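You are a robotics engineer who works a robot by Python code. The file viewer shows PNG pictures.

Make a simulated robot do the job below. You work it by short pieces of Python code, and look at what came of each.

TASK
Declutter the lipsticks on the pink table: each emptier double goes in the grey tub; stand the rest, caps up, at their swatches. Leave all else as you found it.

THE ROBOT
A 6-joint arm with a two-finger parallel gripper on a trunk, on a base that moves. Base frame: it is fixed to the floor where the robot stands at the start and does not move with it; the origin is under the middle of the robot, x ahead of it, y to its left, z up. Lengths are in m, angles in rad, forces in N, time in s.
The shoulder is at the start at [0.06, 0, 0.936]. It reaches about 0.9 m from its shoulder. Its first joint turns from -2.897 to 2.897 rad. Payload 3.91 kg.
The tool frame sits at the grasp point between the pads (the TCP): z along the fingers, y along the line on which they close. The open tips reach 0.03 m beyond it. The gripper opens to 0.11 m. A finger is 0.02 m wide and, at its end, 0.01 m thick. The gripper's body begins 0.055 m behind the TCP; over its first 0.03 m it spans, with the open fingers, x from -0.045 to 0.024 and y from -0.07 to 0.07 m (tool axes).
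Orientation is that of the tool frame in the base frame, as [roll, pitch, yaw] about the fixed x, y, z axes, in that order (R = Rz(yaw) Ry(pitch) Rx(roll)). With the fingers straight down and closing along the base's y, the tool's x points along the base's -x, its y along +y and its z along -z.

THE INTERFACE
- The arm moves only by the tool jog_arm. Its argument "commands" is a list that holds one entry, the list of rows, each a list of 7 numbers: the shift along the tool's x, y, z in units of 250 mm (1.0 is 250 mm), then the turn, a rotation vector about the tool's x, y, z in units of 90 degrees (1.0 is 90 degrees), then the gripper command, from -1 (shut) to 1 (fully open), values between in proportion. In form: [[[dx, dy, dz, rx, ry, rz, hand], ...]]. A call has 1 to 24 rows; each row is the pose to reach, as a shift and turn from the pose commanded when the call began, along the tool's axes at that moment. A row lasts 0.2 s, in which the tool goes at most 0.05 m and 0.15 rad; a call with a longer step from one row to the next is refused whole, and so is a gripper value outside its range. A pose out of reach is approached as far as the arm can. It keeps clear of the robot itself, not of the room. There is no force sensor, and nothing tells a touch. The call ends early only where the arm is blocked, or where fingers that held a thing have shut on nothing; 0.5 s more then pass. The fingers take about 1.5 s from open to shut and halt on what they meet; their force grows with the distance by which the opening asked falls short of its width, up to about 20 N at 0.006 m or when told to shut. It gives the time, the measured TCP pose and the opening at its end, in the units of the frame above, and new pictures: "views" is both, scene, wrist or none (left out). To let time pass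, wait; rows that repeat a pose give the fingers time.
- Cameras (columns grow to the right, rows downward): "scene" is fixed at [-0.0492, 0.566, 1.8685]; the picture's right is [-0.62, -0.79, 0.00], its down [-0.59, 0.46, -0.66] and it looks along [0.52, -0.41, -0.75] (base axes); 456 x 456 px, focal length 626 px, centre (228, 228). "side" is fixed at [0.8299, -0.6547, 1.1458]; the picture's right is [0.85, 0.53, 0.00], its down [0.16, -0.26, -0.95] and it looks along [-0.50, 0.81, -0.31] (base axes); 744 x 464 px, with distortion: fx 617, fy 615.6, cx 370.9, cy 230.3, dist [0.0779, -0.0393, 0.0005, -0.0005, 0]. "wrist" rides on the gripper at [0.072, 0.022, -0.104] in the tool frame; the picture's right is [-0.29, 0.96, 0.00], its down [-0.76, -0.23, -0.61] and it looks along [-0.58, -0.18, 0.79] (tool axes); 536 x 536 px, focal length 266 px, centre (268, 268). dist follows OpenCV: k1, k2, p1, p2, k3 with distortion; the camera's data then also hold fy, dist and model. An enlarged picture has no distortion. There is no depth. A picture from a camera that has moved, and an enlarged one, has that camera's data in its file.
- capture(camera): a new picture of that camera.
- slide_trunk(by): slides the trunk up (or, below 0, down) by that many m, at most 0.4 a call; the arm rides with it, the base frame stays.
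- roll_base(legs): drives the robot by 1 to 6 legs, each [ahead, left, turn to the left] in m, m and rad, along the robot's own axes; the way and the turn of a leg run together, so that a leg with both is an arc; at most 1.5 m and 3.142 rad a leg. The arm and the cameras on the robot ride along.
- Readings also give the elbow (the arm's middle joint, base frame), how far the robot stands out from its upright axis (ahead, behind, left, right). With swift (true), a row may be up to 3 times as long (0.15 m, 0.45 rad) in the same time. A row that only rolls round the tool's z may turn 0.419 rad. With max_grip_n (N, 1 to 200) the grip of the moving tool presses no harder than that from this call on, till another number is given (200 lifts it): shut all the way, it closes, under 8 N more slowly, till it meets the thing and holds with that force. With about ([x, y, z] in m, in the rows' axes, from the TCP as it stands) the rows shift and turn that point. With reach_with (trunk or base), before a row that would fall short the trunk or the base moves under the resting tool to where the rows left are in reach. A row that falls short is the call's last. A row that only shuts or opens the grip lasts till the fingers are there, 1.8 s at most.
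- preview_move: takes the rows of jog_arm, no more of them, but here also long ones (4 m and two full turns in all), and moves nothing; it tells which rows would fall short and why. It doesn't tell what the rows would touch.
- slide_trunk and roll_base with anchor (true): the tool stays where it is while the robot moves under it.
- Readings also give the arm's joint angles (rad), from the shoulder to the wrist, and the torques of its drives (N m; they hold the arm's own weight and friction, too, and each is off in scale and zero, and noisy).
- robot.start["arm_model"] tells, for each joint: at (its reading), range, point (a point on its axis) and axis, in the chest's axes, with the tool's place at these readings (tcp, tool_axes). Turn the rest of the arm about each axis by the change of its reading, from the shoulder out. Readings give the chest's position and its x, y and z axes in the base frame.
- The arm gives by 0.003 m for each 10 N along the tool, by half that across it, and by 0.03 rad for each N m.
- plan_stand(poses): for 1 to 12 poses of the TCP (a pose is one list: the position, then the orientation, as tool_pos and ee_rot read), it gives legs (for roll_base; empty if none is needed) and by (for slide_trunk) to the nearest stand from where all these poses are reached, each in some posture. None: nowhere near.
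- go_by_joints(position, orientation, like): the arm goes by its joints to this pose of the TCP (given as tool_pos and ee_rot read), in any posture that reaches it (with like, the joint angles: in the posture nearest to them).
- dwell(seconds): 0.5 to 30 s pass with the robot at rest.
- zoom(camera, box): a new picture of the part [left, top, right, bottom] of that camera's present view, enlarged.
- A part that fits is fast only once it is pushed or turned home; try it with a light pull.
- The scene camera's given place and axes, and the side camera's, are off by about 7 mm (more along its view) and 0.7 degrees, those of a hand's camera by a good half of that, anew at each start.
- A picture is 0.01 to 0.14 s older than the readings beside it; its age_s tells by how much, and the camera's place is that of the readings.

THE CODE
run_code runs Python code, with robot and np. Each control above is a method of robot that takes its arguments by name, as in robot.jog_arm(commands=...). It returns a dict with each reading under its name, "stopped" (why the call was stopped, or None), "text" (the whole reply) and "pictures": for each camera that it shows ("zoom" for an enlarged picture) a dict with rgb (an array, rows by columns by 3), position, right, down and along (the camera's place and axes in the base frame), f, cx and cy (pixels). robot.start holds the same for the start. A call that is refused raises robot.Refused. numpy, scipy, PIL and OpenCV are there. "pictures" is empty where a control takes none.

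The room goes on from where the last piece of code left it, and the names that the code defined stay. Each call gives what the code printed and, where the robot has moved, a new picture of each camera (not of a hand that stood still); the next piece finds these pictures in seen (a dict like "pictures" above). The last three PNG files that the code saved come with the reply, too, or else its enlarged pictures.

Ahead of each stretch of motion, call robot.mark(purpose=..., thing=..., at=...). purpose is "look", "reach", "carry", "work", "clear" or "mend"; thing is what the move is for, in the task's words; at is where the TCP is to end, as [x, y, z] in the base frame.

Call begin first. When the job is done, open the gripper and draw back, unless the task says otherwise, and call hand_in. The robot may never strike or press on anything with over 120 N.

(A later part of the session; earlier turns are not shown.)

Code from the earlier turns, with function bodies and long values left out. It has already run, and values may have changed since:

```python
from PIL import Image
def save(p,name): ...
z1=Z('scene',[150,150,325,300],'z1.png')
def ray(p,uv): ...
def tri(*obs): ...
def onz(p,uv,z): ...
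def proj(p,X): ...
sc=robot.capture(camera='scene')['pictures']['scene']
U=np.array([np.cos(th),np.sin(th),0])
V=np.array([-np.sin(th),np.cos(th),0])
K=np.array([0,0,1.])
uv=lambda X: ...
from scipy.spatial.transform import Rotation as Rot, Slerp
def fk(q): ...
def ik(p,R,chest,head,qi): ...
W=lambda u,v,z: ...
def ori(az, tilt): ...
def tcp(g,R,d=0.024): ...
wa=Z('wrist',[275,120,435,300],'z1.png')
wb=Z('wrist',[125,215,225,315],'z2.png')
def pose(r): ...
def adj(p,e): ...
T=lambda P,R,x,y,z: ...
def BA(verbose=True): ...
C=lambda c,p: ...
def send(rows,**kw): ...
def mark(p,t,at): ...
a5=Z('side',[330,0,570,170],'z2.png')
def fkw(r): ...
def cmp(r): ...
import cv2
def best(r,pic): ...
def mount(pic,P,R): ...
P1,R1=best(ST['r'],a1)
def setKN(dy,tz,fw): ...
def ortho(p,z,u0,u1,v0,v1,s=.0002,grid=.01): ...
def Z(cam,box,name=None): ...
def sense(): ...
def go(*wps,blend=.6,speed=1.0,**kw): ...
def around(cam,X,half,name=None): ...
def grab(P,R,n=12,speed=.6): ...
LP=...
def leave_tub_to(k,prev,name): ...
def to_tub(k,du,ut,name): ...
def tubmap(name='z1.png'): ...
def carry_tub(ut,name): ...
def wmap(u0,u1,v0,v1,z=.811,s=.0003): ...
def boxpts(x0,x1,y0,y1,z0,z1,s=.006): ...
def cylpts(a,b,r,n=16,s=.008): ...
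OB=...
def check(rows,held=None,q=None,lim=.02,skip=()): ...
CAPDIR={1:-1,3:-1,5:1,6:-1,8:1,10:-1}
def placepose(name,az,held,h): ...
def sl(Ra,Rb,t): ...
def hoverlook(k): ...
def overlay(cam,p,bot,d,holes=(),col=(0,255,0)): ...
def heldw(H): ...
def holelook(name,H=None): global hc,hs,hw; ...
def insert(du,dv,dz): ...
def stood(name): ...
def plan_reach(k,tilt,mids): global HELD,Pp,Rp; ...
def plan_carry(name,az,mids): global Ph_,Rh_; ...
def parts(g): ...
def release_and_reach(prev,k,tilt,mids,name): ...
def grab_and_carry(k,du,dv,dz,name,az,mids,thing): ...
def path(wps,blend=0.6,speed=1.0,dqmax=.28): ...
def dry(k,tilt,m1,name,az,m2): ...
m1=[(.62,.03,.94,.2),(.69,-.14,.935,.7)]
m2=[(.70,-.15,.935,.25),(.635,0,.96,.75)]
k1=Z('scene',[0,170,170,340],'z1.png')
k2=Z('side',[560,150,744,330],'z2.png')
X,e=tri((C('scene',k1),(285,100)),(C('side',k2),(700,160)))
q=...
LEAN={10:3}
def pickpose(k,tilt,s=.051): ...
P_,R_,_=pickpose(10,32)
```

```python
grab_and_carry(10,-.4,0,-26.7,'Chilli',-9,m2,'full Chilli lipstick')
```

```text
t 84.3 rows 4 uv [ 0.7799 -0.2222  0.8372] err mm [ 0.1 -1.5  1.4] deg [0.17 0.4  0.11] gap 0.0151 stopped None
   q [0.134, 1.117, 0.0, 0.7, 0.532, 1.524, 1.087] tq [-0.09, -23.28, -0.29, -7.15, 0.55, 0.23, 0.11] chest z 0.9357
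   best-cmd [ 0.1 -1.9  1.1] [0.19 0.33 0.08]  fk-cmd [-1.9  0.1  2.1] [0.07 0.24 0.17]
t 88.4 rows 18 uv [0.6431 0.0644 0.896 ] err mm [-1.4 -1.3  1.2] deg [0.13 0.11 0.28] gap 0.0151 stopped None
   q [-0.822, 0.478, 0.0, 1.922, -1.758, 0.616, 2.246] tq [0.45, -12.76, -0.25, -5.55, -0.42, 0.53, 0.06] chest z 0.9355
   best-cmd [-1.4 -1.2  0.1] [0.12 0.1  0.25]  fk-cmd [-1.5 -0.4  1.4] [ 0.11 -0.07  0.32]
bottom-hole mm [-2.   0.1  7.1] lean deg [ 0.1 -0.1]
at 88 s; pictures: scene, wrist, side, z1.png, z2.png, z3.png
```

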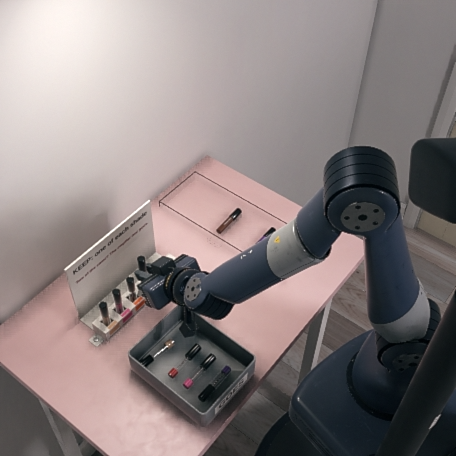

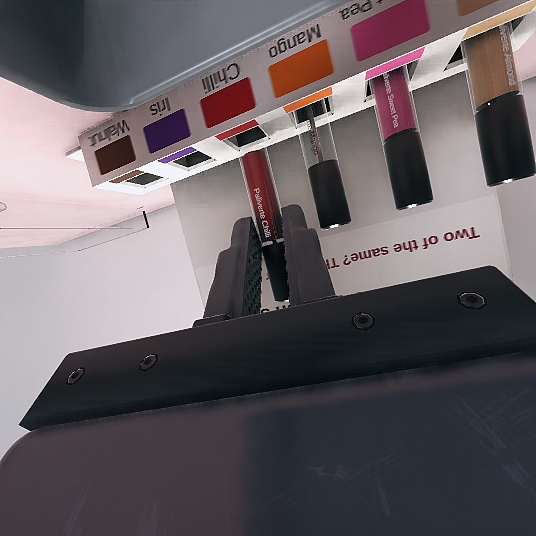

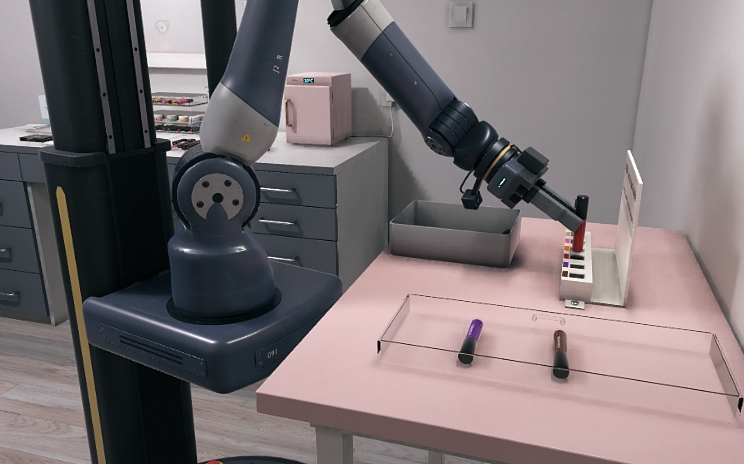

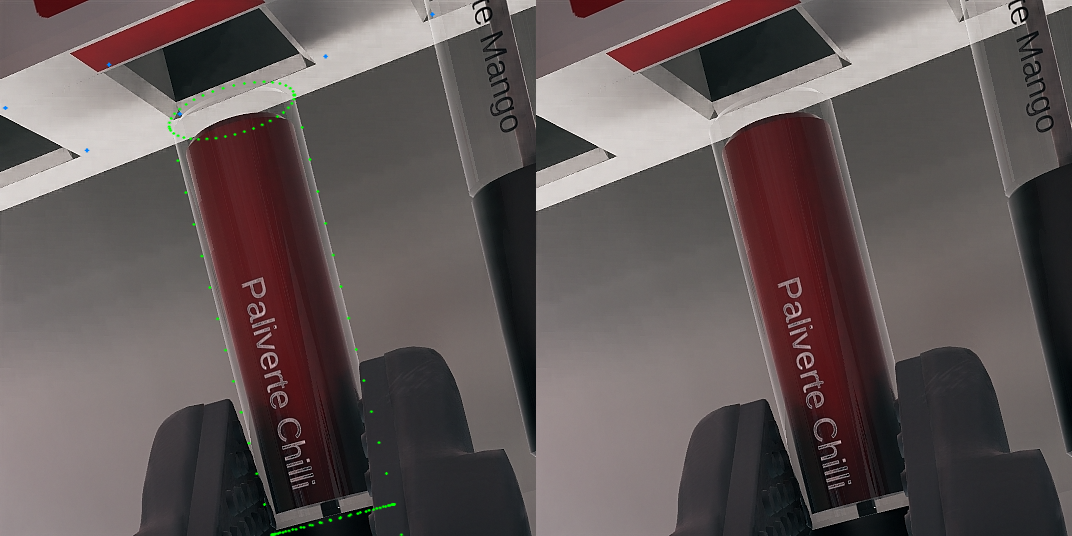

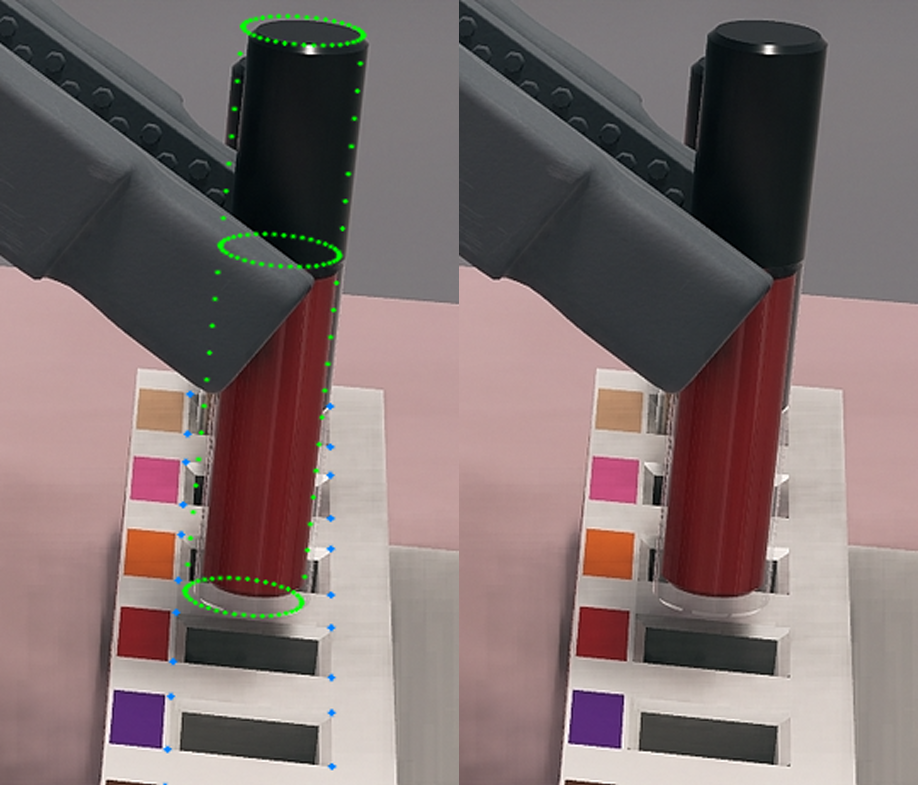

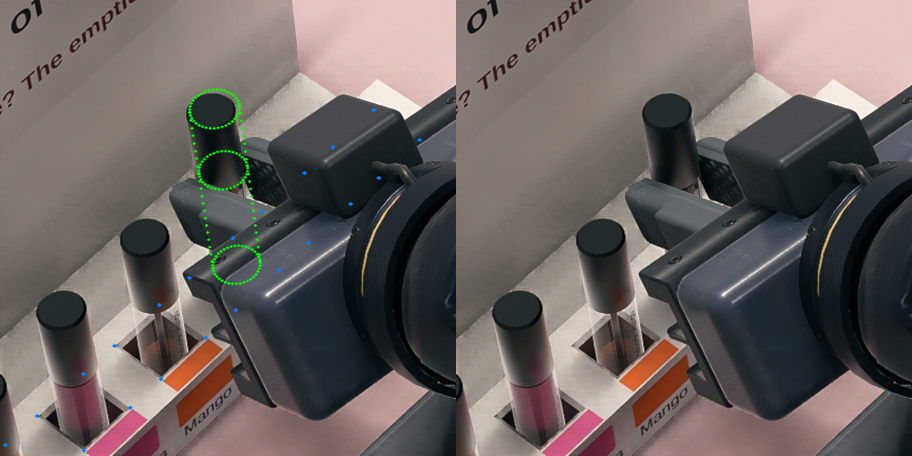

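```python
insert(.6,-.9,32)
holelook('Chilli')
stood('Chilli')
LP[3]=(.5614,-.2008,90.0);GO=.026
m1=[(.59,-.04,.94,.35)];m2=[(.58,-.13,.935,.25),(.625,-.02,.95,.75)]
dry(3,44,m1,'Iris',-9,m2)
```

```text
t 90.6 rows 6 uv [0.6461 0.0631 0.8645] err mm [ 0.9 -1.6  1.7] deg [ 0.06  0.07 -0.28] gap 0.0151 stopped None
   q [-0.819, 0.562, 0.0, 1.932, -1.873, 0.641, 2.395] tq [0.23, -13.51, -0.18, -4.66, -0.53, 0.68, 0.11] chest z 0.9355
   best-cmd [ 0.7 -2.4  1.5] [ 0.04  0.06 -0.31]  fk-cmd [-0.7 -1.   1.8] [ 0.08  0.12 -0.21]
bottom-hole mm [  0.7  -2.3 -23.5] lean deg [ 0.1 -0. ]
rows 20 q end [0.37 0.75 0.   1.52 0.61 1.41 0.68] max dq/row [0.1  0.12 0.   0.05 0.29 0.1  0.24] min|q6| 0.47
   {('finger', 'rack'): (0.0151, -0.5), ('finger', 'sMango'): (0.0033, -0.5), ('finger', 'sChilli'): (0.0, -0.5), ('finger', 'l3'): (0.0034, 18.5), ('finger', 'table'): (0.0048, 19)}
rows 19 q end [-0.68  0.48  0.    1.9  -1.43  0.42  1.86] max dq/row [0.09 0.09 0.   0.04 0.28 0.09 0.24] min|q6| 0.42
   {('finger', 'table'): (0.0128, -0.5), ('held', 'table'): (0.0034, 18), ('held', 'dr2'): (0.0185, 0.5), ('finger', 'sChilli'): (0.0007, 18), ('held', 'rack'): (0.0, 17.5), ('held', 'sChilli'): (0.0171, 17), ('finger', 'rack'): (0.0105, 18), ('cam', 'tubA'): (0.0163, 18)}
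at 91 s; pictures: scene, wrist, side, z1.png, z2.png, z3.png
```

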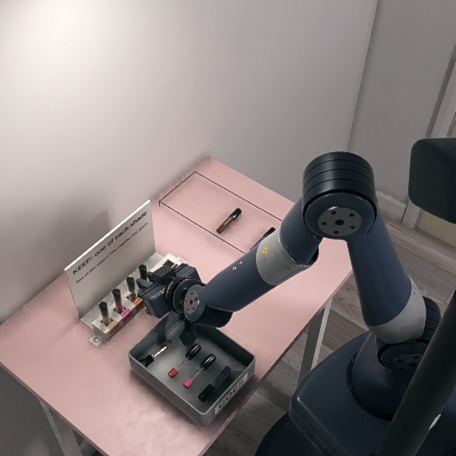

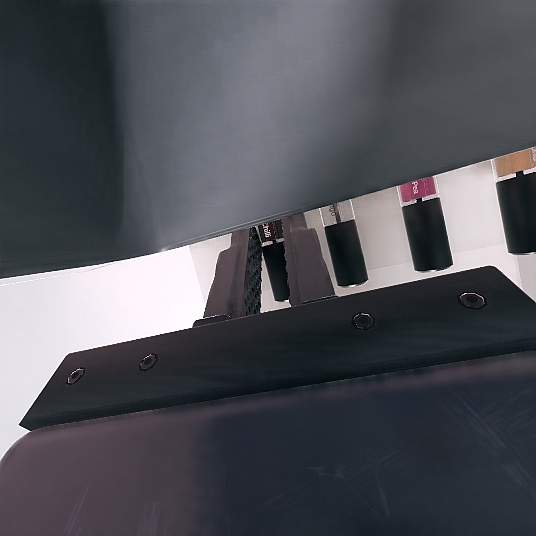

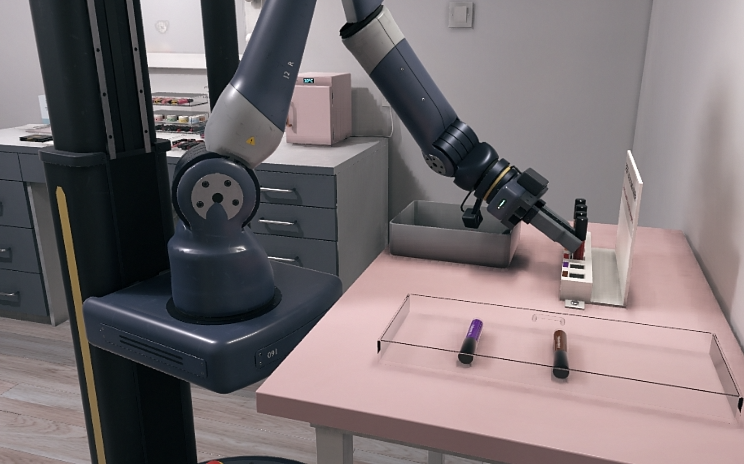

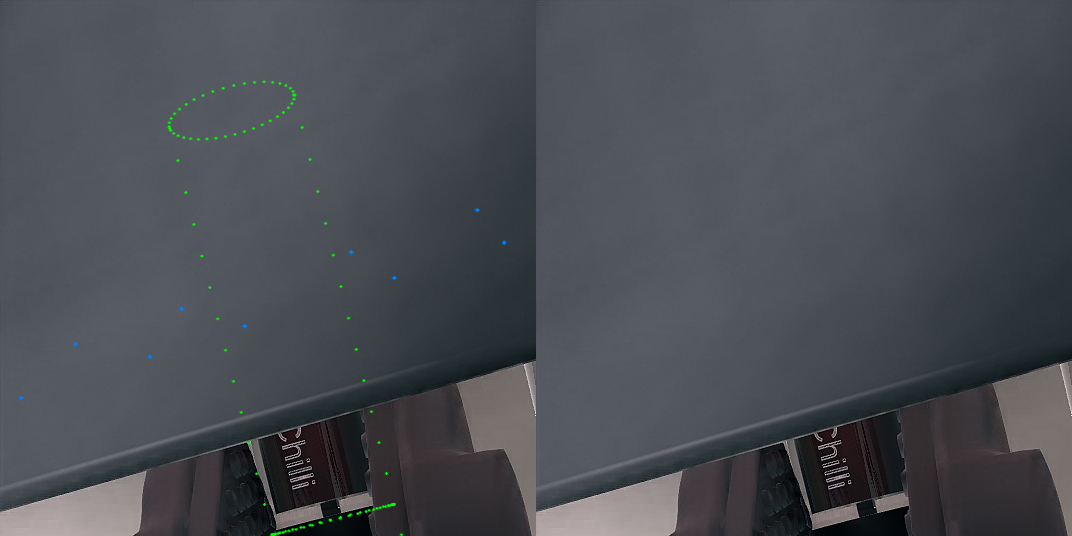

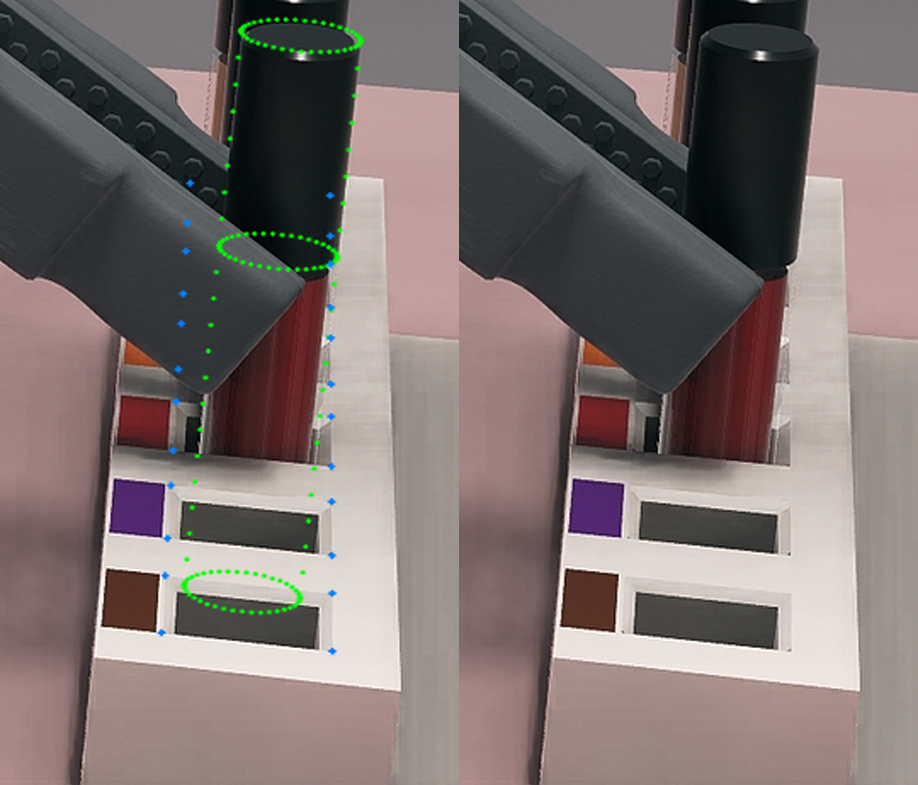

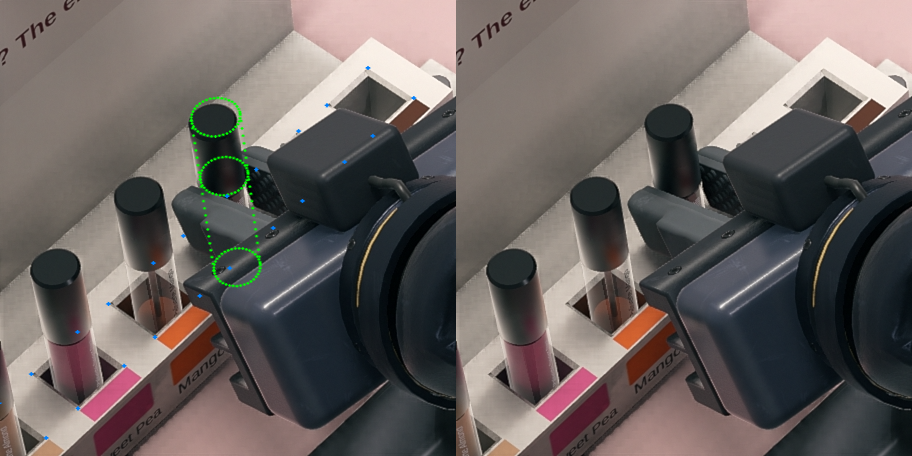

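```python
dry(3,44,m1,'Iris',-3,m2)
release_and_reach('full Chilli lipstick',3,44,m1,'full Iris lipstick')
```

```text
rows 20 q end [0.37 0.75 0.   1.52 0.61 1.41 0.68] max dq/row [0.1  0.12 0.   0.05 0.29 0.1  0.24] min|q6| 0.47
   {('finger', 'rack'): (0.0151, -0.5), ('finger', 'sMango'): (0.0033, -0.5), ('finger', 'sChilli'): (0.0, -0.5), ('finger', 'l3'): (0.0034, 18.5), ('finger', 'table'): (0.0048, 19)}
rows 20 q end [-0.64  0.46  0.    1.92 -1.55  0.32  1.87] max dq/row [0.09 0.09 0.   0.04 0.32 0.09 0.33] min|q6| 0.32
   {('finger', 'table'): (0.0128, -0.5), ('held', 'table'): (0.0034, 19), ('held', 'dr2'): (0.0185, 0.5), ('finger', 'sChilli'): (0.0035, 19), ('held', 'sChilli'): (0.0171, 18), ('held', 'rack'): (0.0, 18.5), ('finger', 'rack'): (0.0105, 19), ('cam', 'tubA'): (0.0144, 19)}
t 91.2 rows 1 uv [0.6461 0.0635 0.8626] err mm [ 0.9 -1.2 -0.2] deg [ 0.07  0.12 -0.16] gap 0.021 stopped None
   q [-0.819, 0.564, 0.0, 1.932, -1.873, 0.642, 2.395] tq [-0.09, -12.94, -0.21, -4.84, -0.43, 0.7, 0.09] chest z 0.9355
t 95.5 rows 19 uv [ 0.5606 -0.2237  0.8623] err mm [-0.1 -2.4  2. ] deg [ 0.12  0.19 -0.14] gap 0.026 stopped None
   q [0.375, 0.696, 0.0, 1.513, 0.609, 1.464, 0.724] tq [-0.5, -15.97, -0.26, -5.02, 0.43, 0.52, 0.08] chest z 0.9346
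   best-cmd [ 0.3 -2.8  2. ] [ 0.13  0.16 -0.16]  fk-cmd [-0.4 -1.6  1.4] [ 0.06  0.08 -0.16]
corner [ 0.5609 -0.2104  0.8338] wanted [ 0.5614 -0.2098  0.8048]
at 95 s; pictures: scene, wrist, side, z3.png, z2.png, z1.png
```

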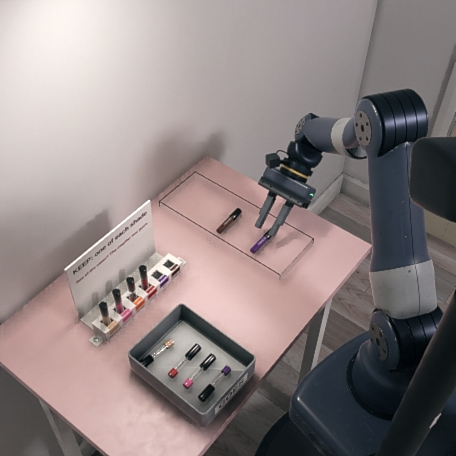

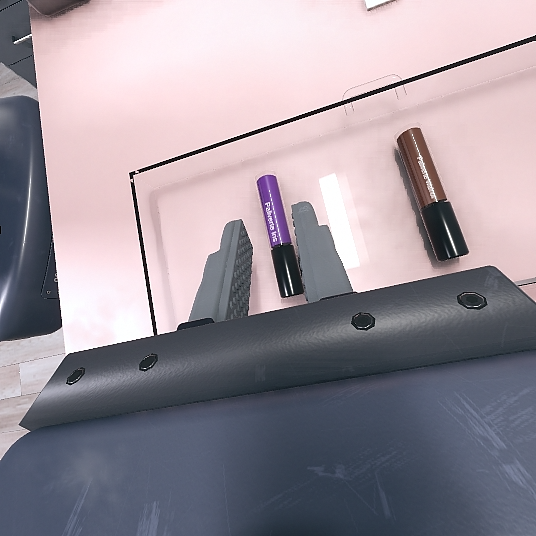

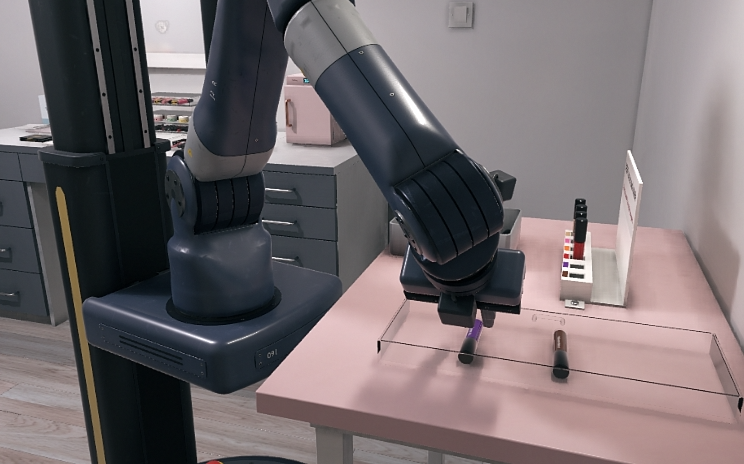

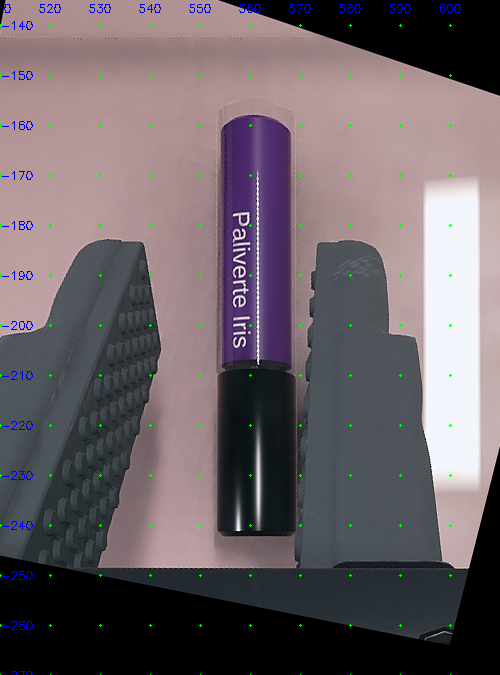

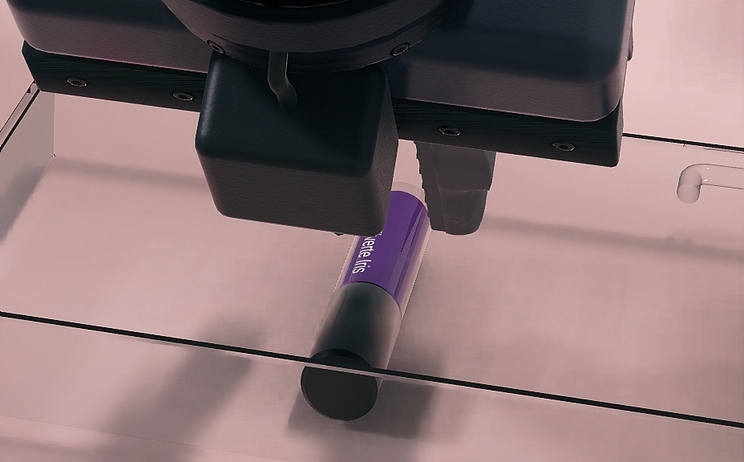

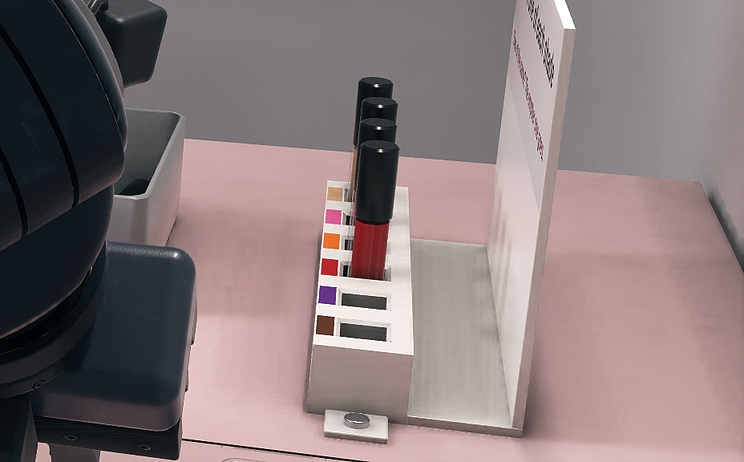

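```python
OFR=W(-.0006,.0009,0)
grab_and_carry(3,.2,1.5,-28,'Iris',-6,m2,'full Iris lipstick')
```

```text
t 97.6 rows 4 uv [ 0.5623 -0.2201  0.8324] err mm [ 1.4 -0.3  0.1] deg [ 0.23  0.11 -0.16] gap 0.0151 stopped None
   q [0.37, 0.75, 0.0, 1.532, 0.62, 1.401, 0.682] tq [-0.42, -15.61, -0.18, -3.89, 0.44, 0.53, 0.05] chest z 0.9346
   best-cmd [ 1.  -1.3  0.1] [ 0.25  0.09 -0.16]  fk-cmd [ 0.3 -0.4 -0.1] [ 0.1  -0.12 -0.16]
t 101.7 rows 19 uv [0.6467 0.0269 0.9019] err mm [ 0.2 -0.8  0.9] deg [ 0.09  0.27 -0.02] gap 0.0151 stopped None
   q [-0.654, 0.386, 0.0, 1.883, -1.204, 0.389, 1.56] tq [-0.01, -11.94, -0.21, -6.32, -0.26, -0.06, 0.04] chest z 0.9363
   best-cmd [ 0.5 -2.   0.2] [0.05 0.33 0.03]  fk-cmd [-0.3 -1.8  1.7] [ 0.18  0.32 -0.05]
bottom-hole mm [-0.5 -1.   7.1] lean deg [ 0.3 -0.1]
at 102 s; pictures: scene, wrist, side, z1.png, z2.png, z3.png
```

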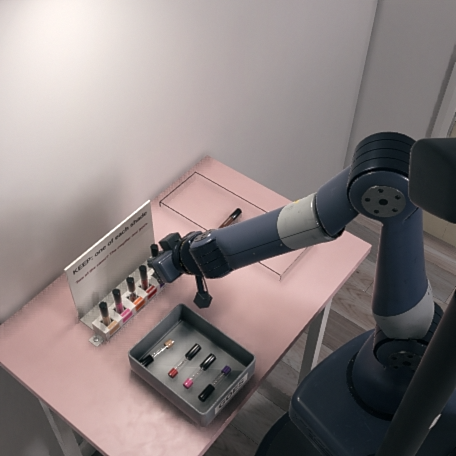

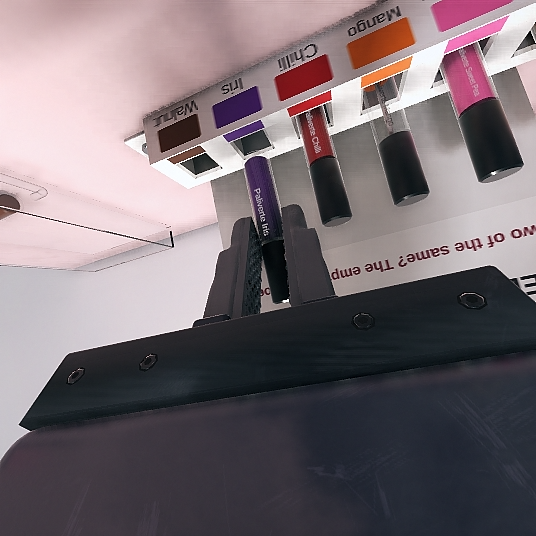

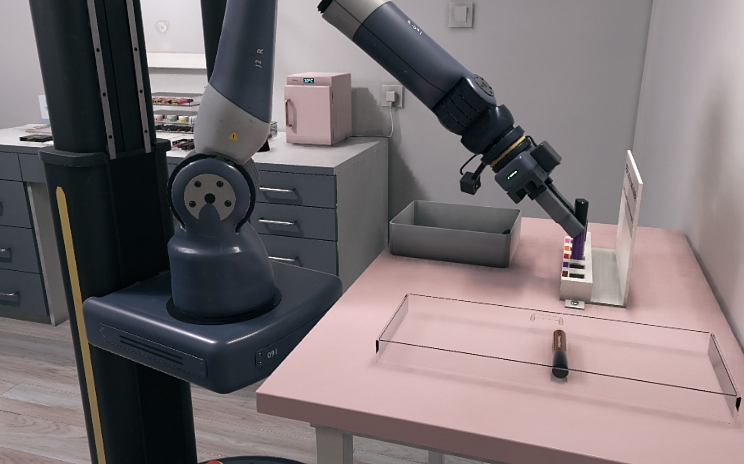

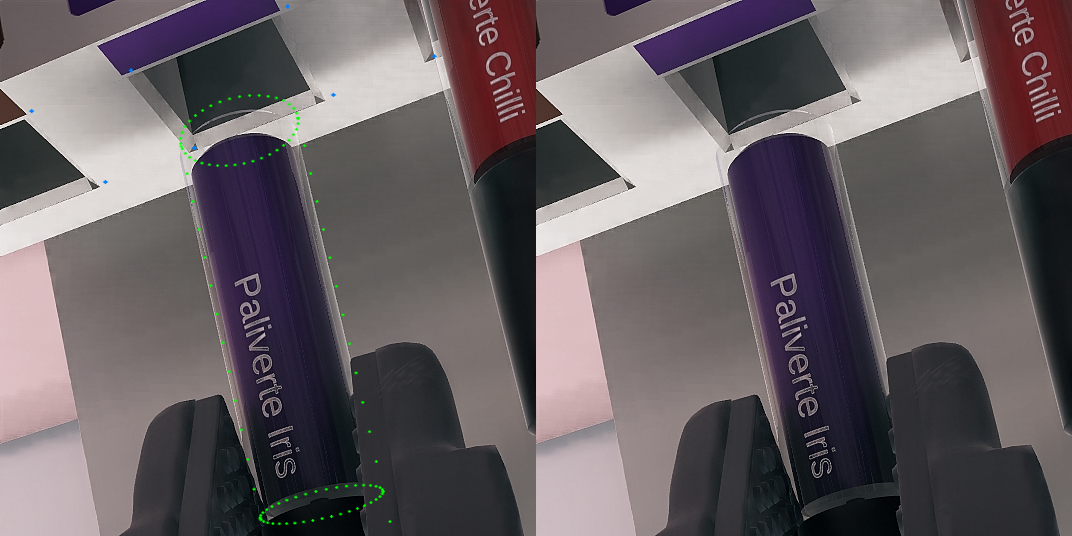

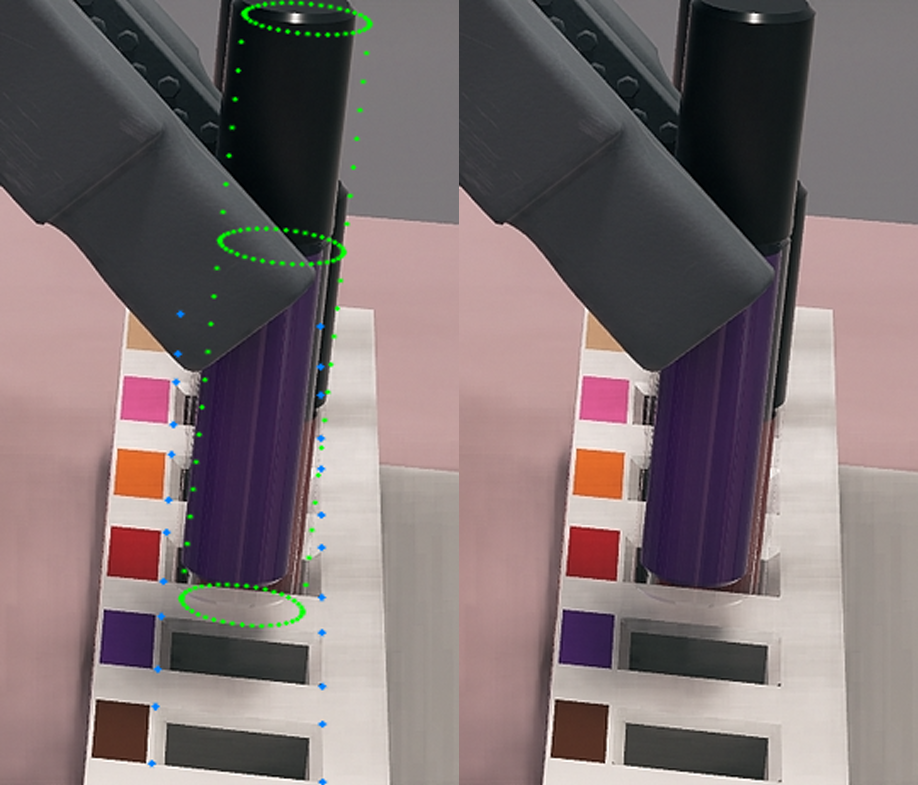

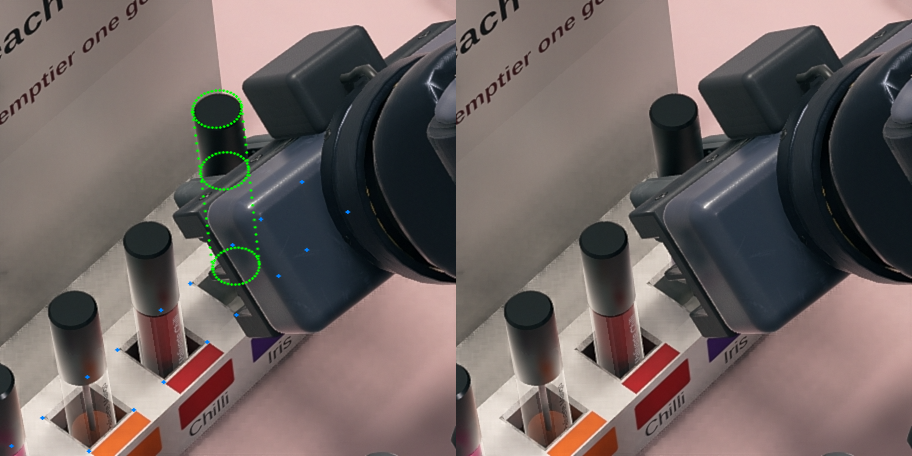

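```python
insert(1.3,.3,34)
holelook('Iris')
stood('Iris')
p=Z('scene',[150,150,325,300])
Image.fromarray(np.concatenate([ortho(C('scene',z1),.811,.46,.83,-.29,-.12,s=.0004),ortho(C('scene',p),.811,.46,.83,-.29,-.12,s=.0004)],0)).save('z3.png')
LP[6]=(.6545,-.1990,92.4)
m1=[(.62,-.06,.94,.35)];m2=[(.645,-.14,.935,.25),(.635,-.05,.95,.75)]
dry(6,44,m1,'Walnut',-8,m2)
```

```text
t 103.3 rows 6 uv [0.6489 0.0261 0.8672] err mm [ 1.1 -2.   0.2] deg [0.14 0.38 0.02] gap 0.0151 stopped None
   q [-0.653, 0.468, 0.0, 1.908, -1.47, 0.363, 1.843] tq [-0.31, -12.23, -0.19, -5.68, -0.31, 0.22, 0.09] chest z 0.9363
   best-cmd [ 0.8 -1.9 -0.2] [0.11 0.42 0.01]  fk-cmd [-0.2 -1.9  1.6] [0.12 0.31 0.03]
bottom-hole mm [  1.   -0.5 -27.4] lean deg [ 0.4 -0.1]
rows 20 q end [0.27 0.93 0.   1.18 0.64 1.52 0.83] max dq/row [0.08 0.09 0.   0.07 0.28 0.1  0.23] min|q6| 0.36
   {('finger', 'rack'): (0.0161, -0.5), ('finger', 'sChilli'): (0.003, -0.5), ('finger', 'sIris'): (0.0, -0.5), ('finger', 'l6'): (0.0021, 19), ('finger', 'table'): (0.0048, 19)}
rows 20 q end [-0.58  0.45  0.    1.95 -1.55  0.34  1.9 ] max dq/row [0.06 0.09 0.   0.06 0.3  0.09 0.32] min|q6| 0.34
   {('finger', 'table'): (0.0126, -0.5), ('held', 'table'): (0.0034, 19), ('held', 'dr2'): (0.0166, 0), ('finger', 'sIris'): (0.0013, 19), ('held', 'sIris'): (0.0172, 18), ('held', 'rack'): (0.0, 18.5), ('finger', 'rack'): (0.0105, 19)}
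at 103 s; pictures: scene, wrist, side, z1.png, z2.png, z3.png
```

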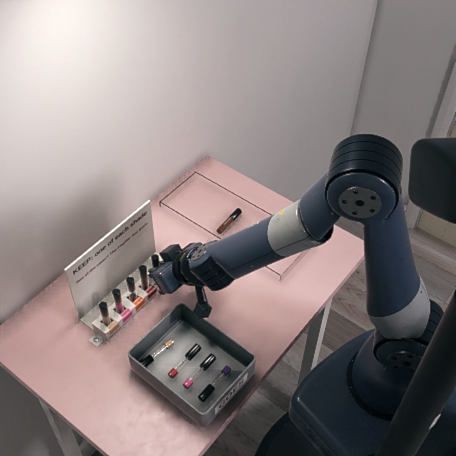

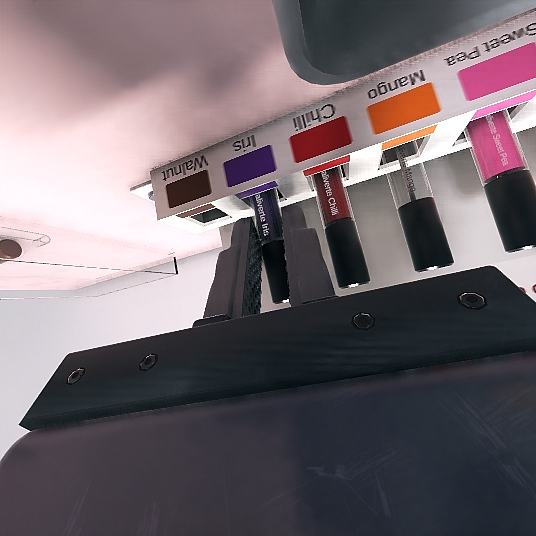

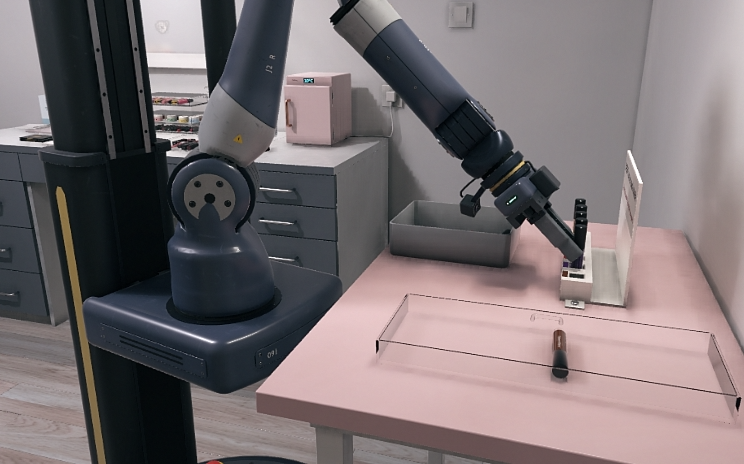

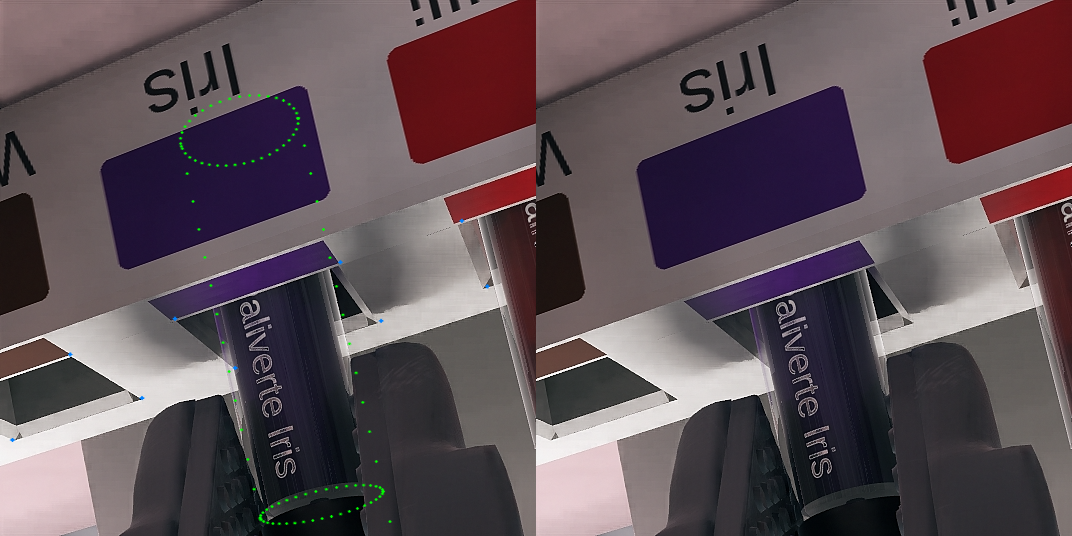

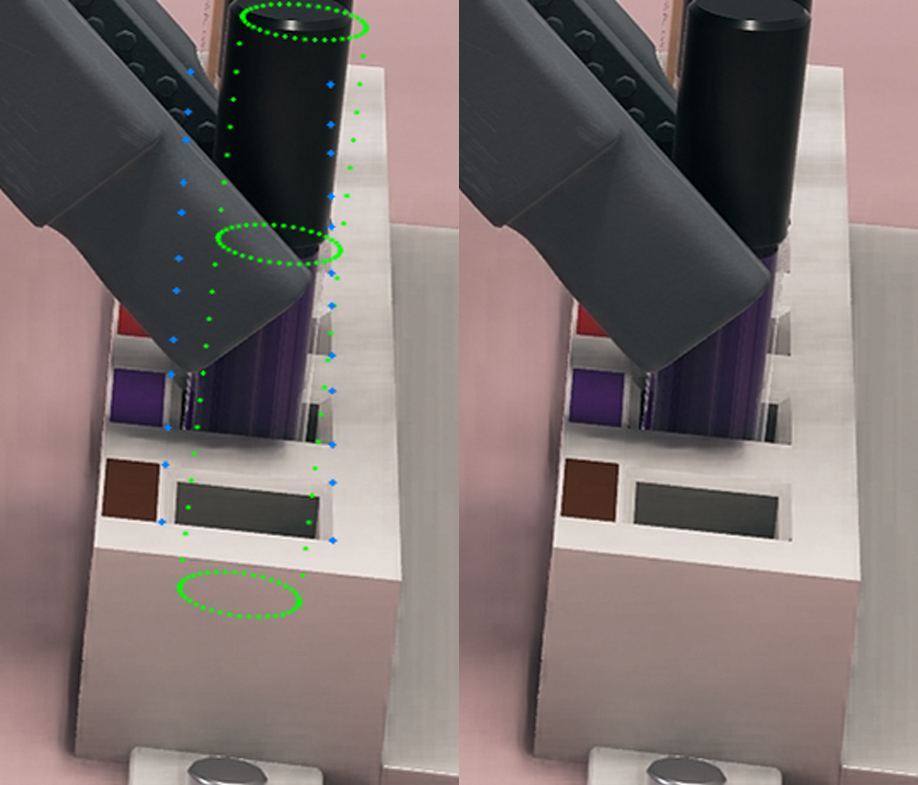

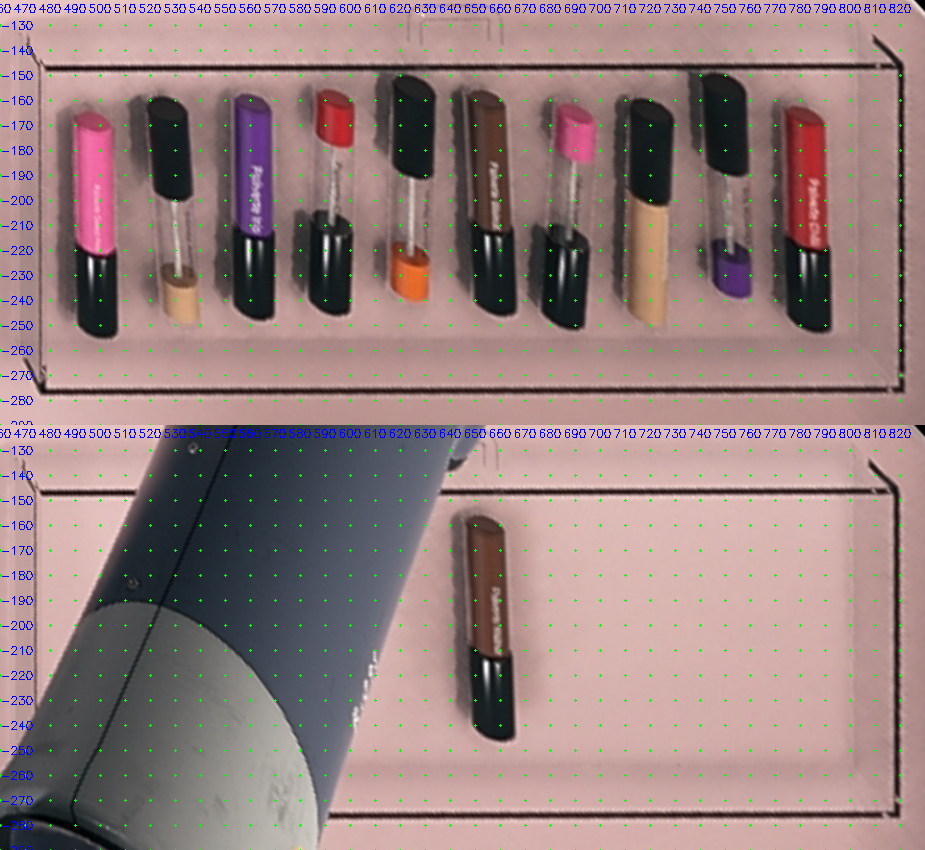

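```python
LP[6]=(.6557,-.1990,92.4)
release_and_reach('full Iris lipstick',6,44,m1,'Walnut lipstick')
```

```text
t 103.9 rows 1 uv [0.6488 0.0274 0.8676] err mm [ 1.  -0.6  0.6] deg [-0.29  0.14  0.06] gap 0.0213 stopped None
   q [-0.658, 0.469, 0.0, 1.906, -1.48, 0.372, 1.852] tq [0.01, -12.41, -0.17, -5.67, -0.33, 0.26, 0.09] chest z 0.9363
t 108.8 rows 19 uv [ 0.6568 -0.2208  0.8606] err mm [ 0.8 -1.4  0.3] deg [-0.12  0.18  0.09] gap 0.0264 stopped None
   q [0.264, 0.88, 0.0, 1.173, 0.637, 1.555, 0.864] tq [-0.25, -18.8, -0.19, -5.99, 0.65, 0.48, 0.05] chest z 0.9358
   best-cmd [ 0.2 -1.3  0.6] [-0.02  0.17 -0.04]  fk-cmd [-1.6 -0.2  0.8] [-0.02  0.09 -0.25]
corner [ 0.6555 -0.2071  0.8324] wanted [ 0.6561 -0.208   0.8048]
at 109 s; pictures: scene, wrist, side, z3.png, z2.png, z1.png
```

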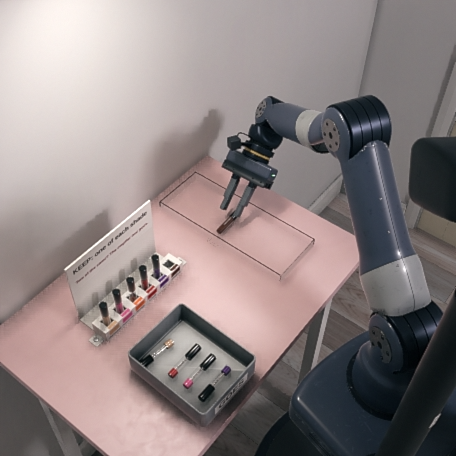

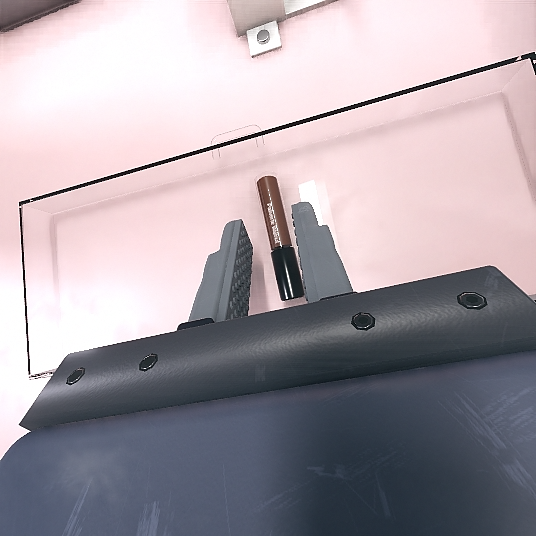

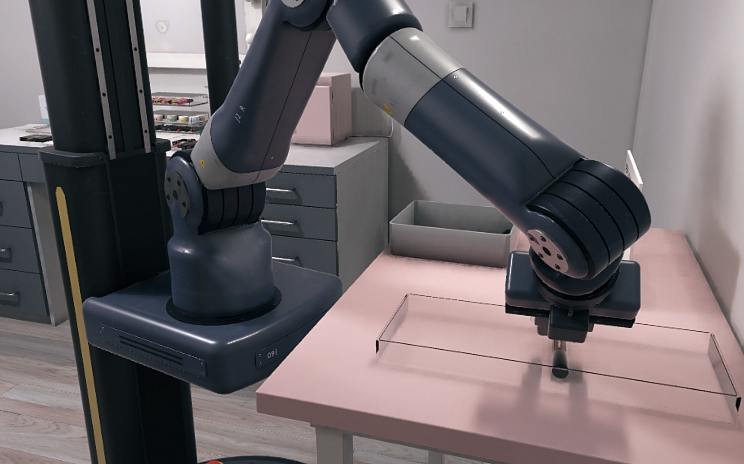

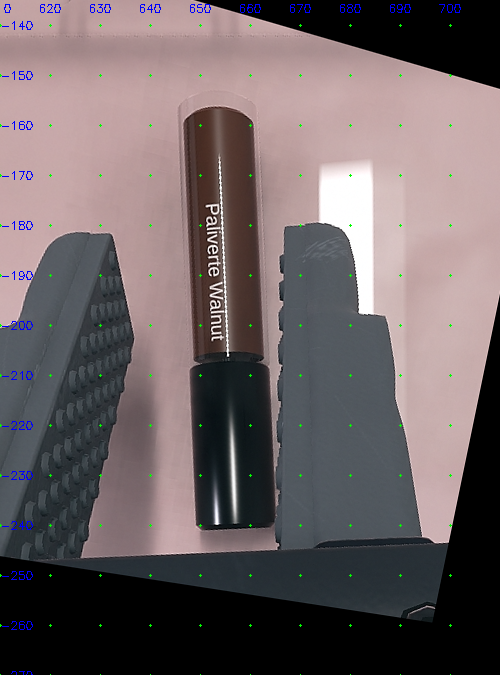

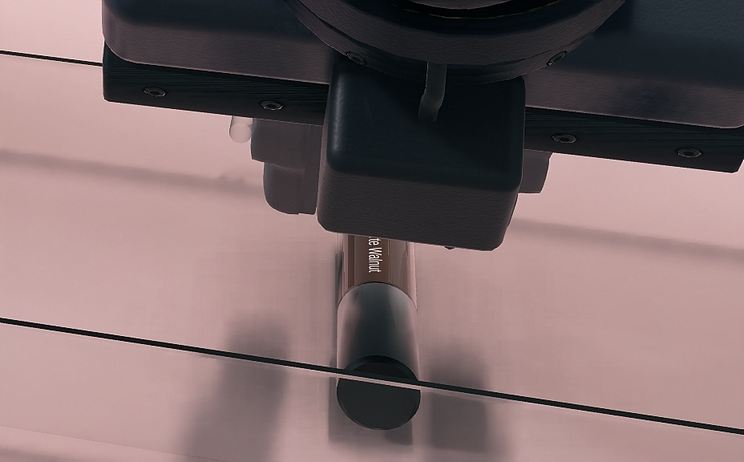

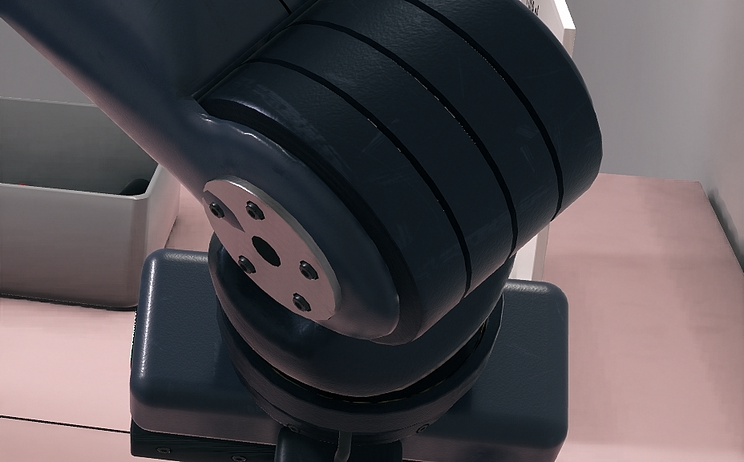

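```python
OFR=W(-.0004,.001,0)
grab_and_carry(6,-.2,0,-26.2,'Walnut',-8,m2,'Walnut lipstick')
```

```text
t 110.7 rows 4 uv [ 0.6575 -0.221   0.8347] err mm [ 1.7 -1.6  0.6] deg [-0.01  0.27 -0.17] gap 0.0148 stopped None
   q [0.264, 0.925, 0.0, 1.178, 0.637, 1.517, 0.836] tq [-0.29, -19.12, -0.23, -6.16, 0.59, 0.63, 0.11] chest z 0.9358
   best-cmd [ 1.9 -1.4  0.1] [ 0.02  0.22 -0.12]  fk-cmd [-0.3 -1.   1.1] [ 0.01  0.26 -0.22]
t 115.7 rows 19 uv [ 0.6473 -0.0081  0.9006] err mm [ 0.6 -0.7 -0.4] deg [ 0.1   0.27 -0.2 ] gap 0.0148 stopped None
   q [-0.574, 0.367, 0.0, 1.916, -1.244, 0.353, 1.571] tq [0.07, -10.75, -0.24, -6.01, -0.4, -0.05, 0.12] chest z 0.9346
   best-cmd [-0.  -1.6 -0.8] [ 0.13  0.24 -0.17]  fk-cmd [-0.1 -1.1 -0.9] [ 0.15  0.18 -0.12]
bottom-hole mm [-0.7 -0.5  6.1] lean deg [ 0.2 -0.1]
at 116 s; pictures: scene, wrist, side, z1.png, z2.png, z3.png
```

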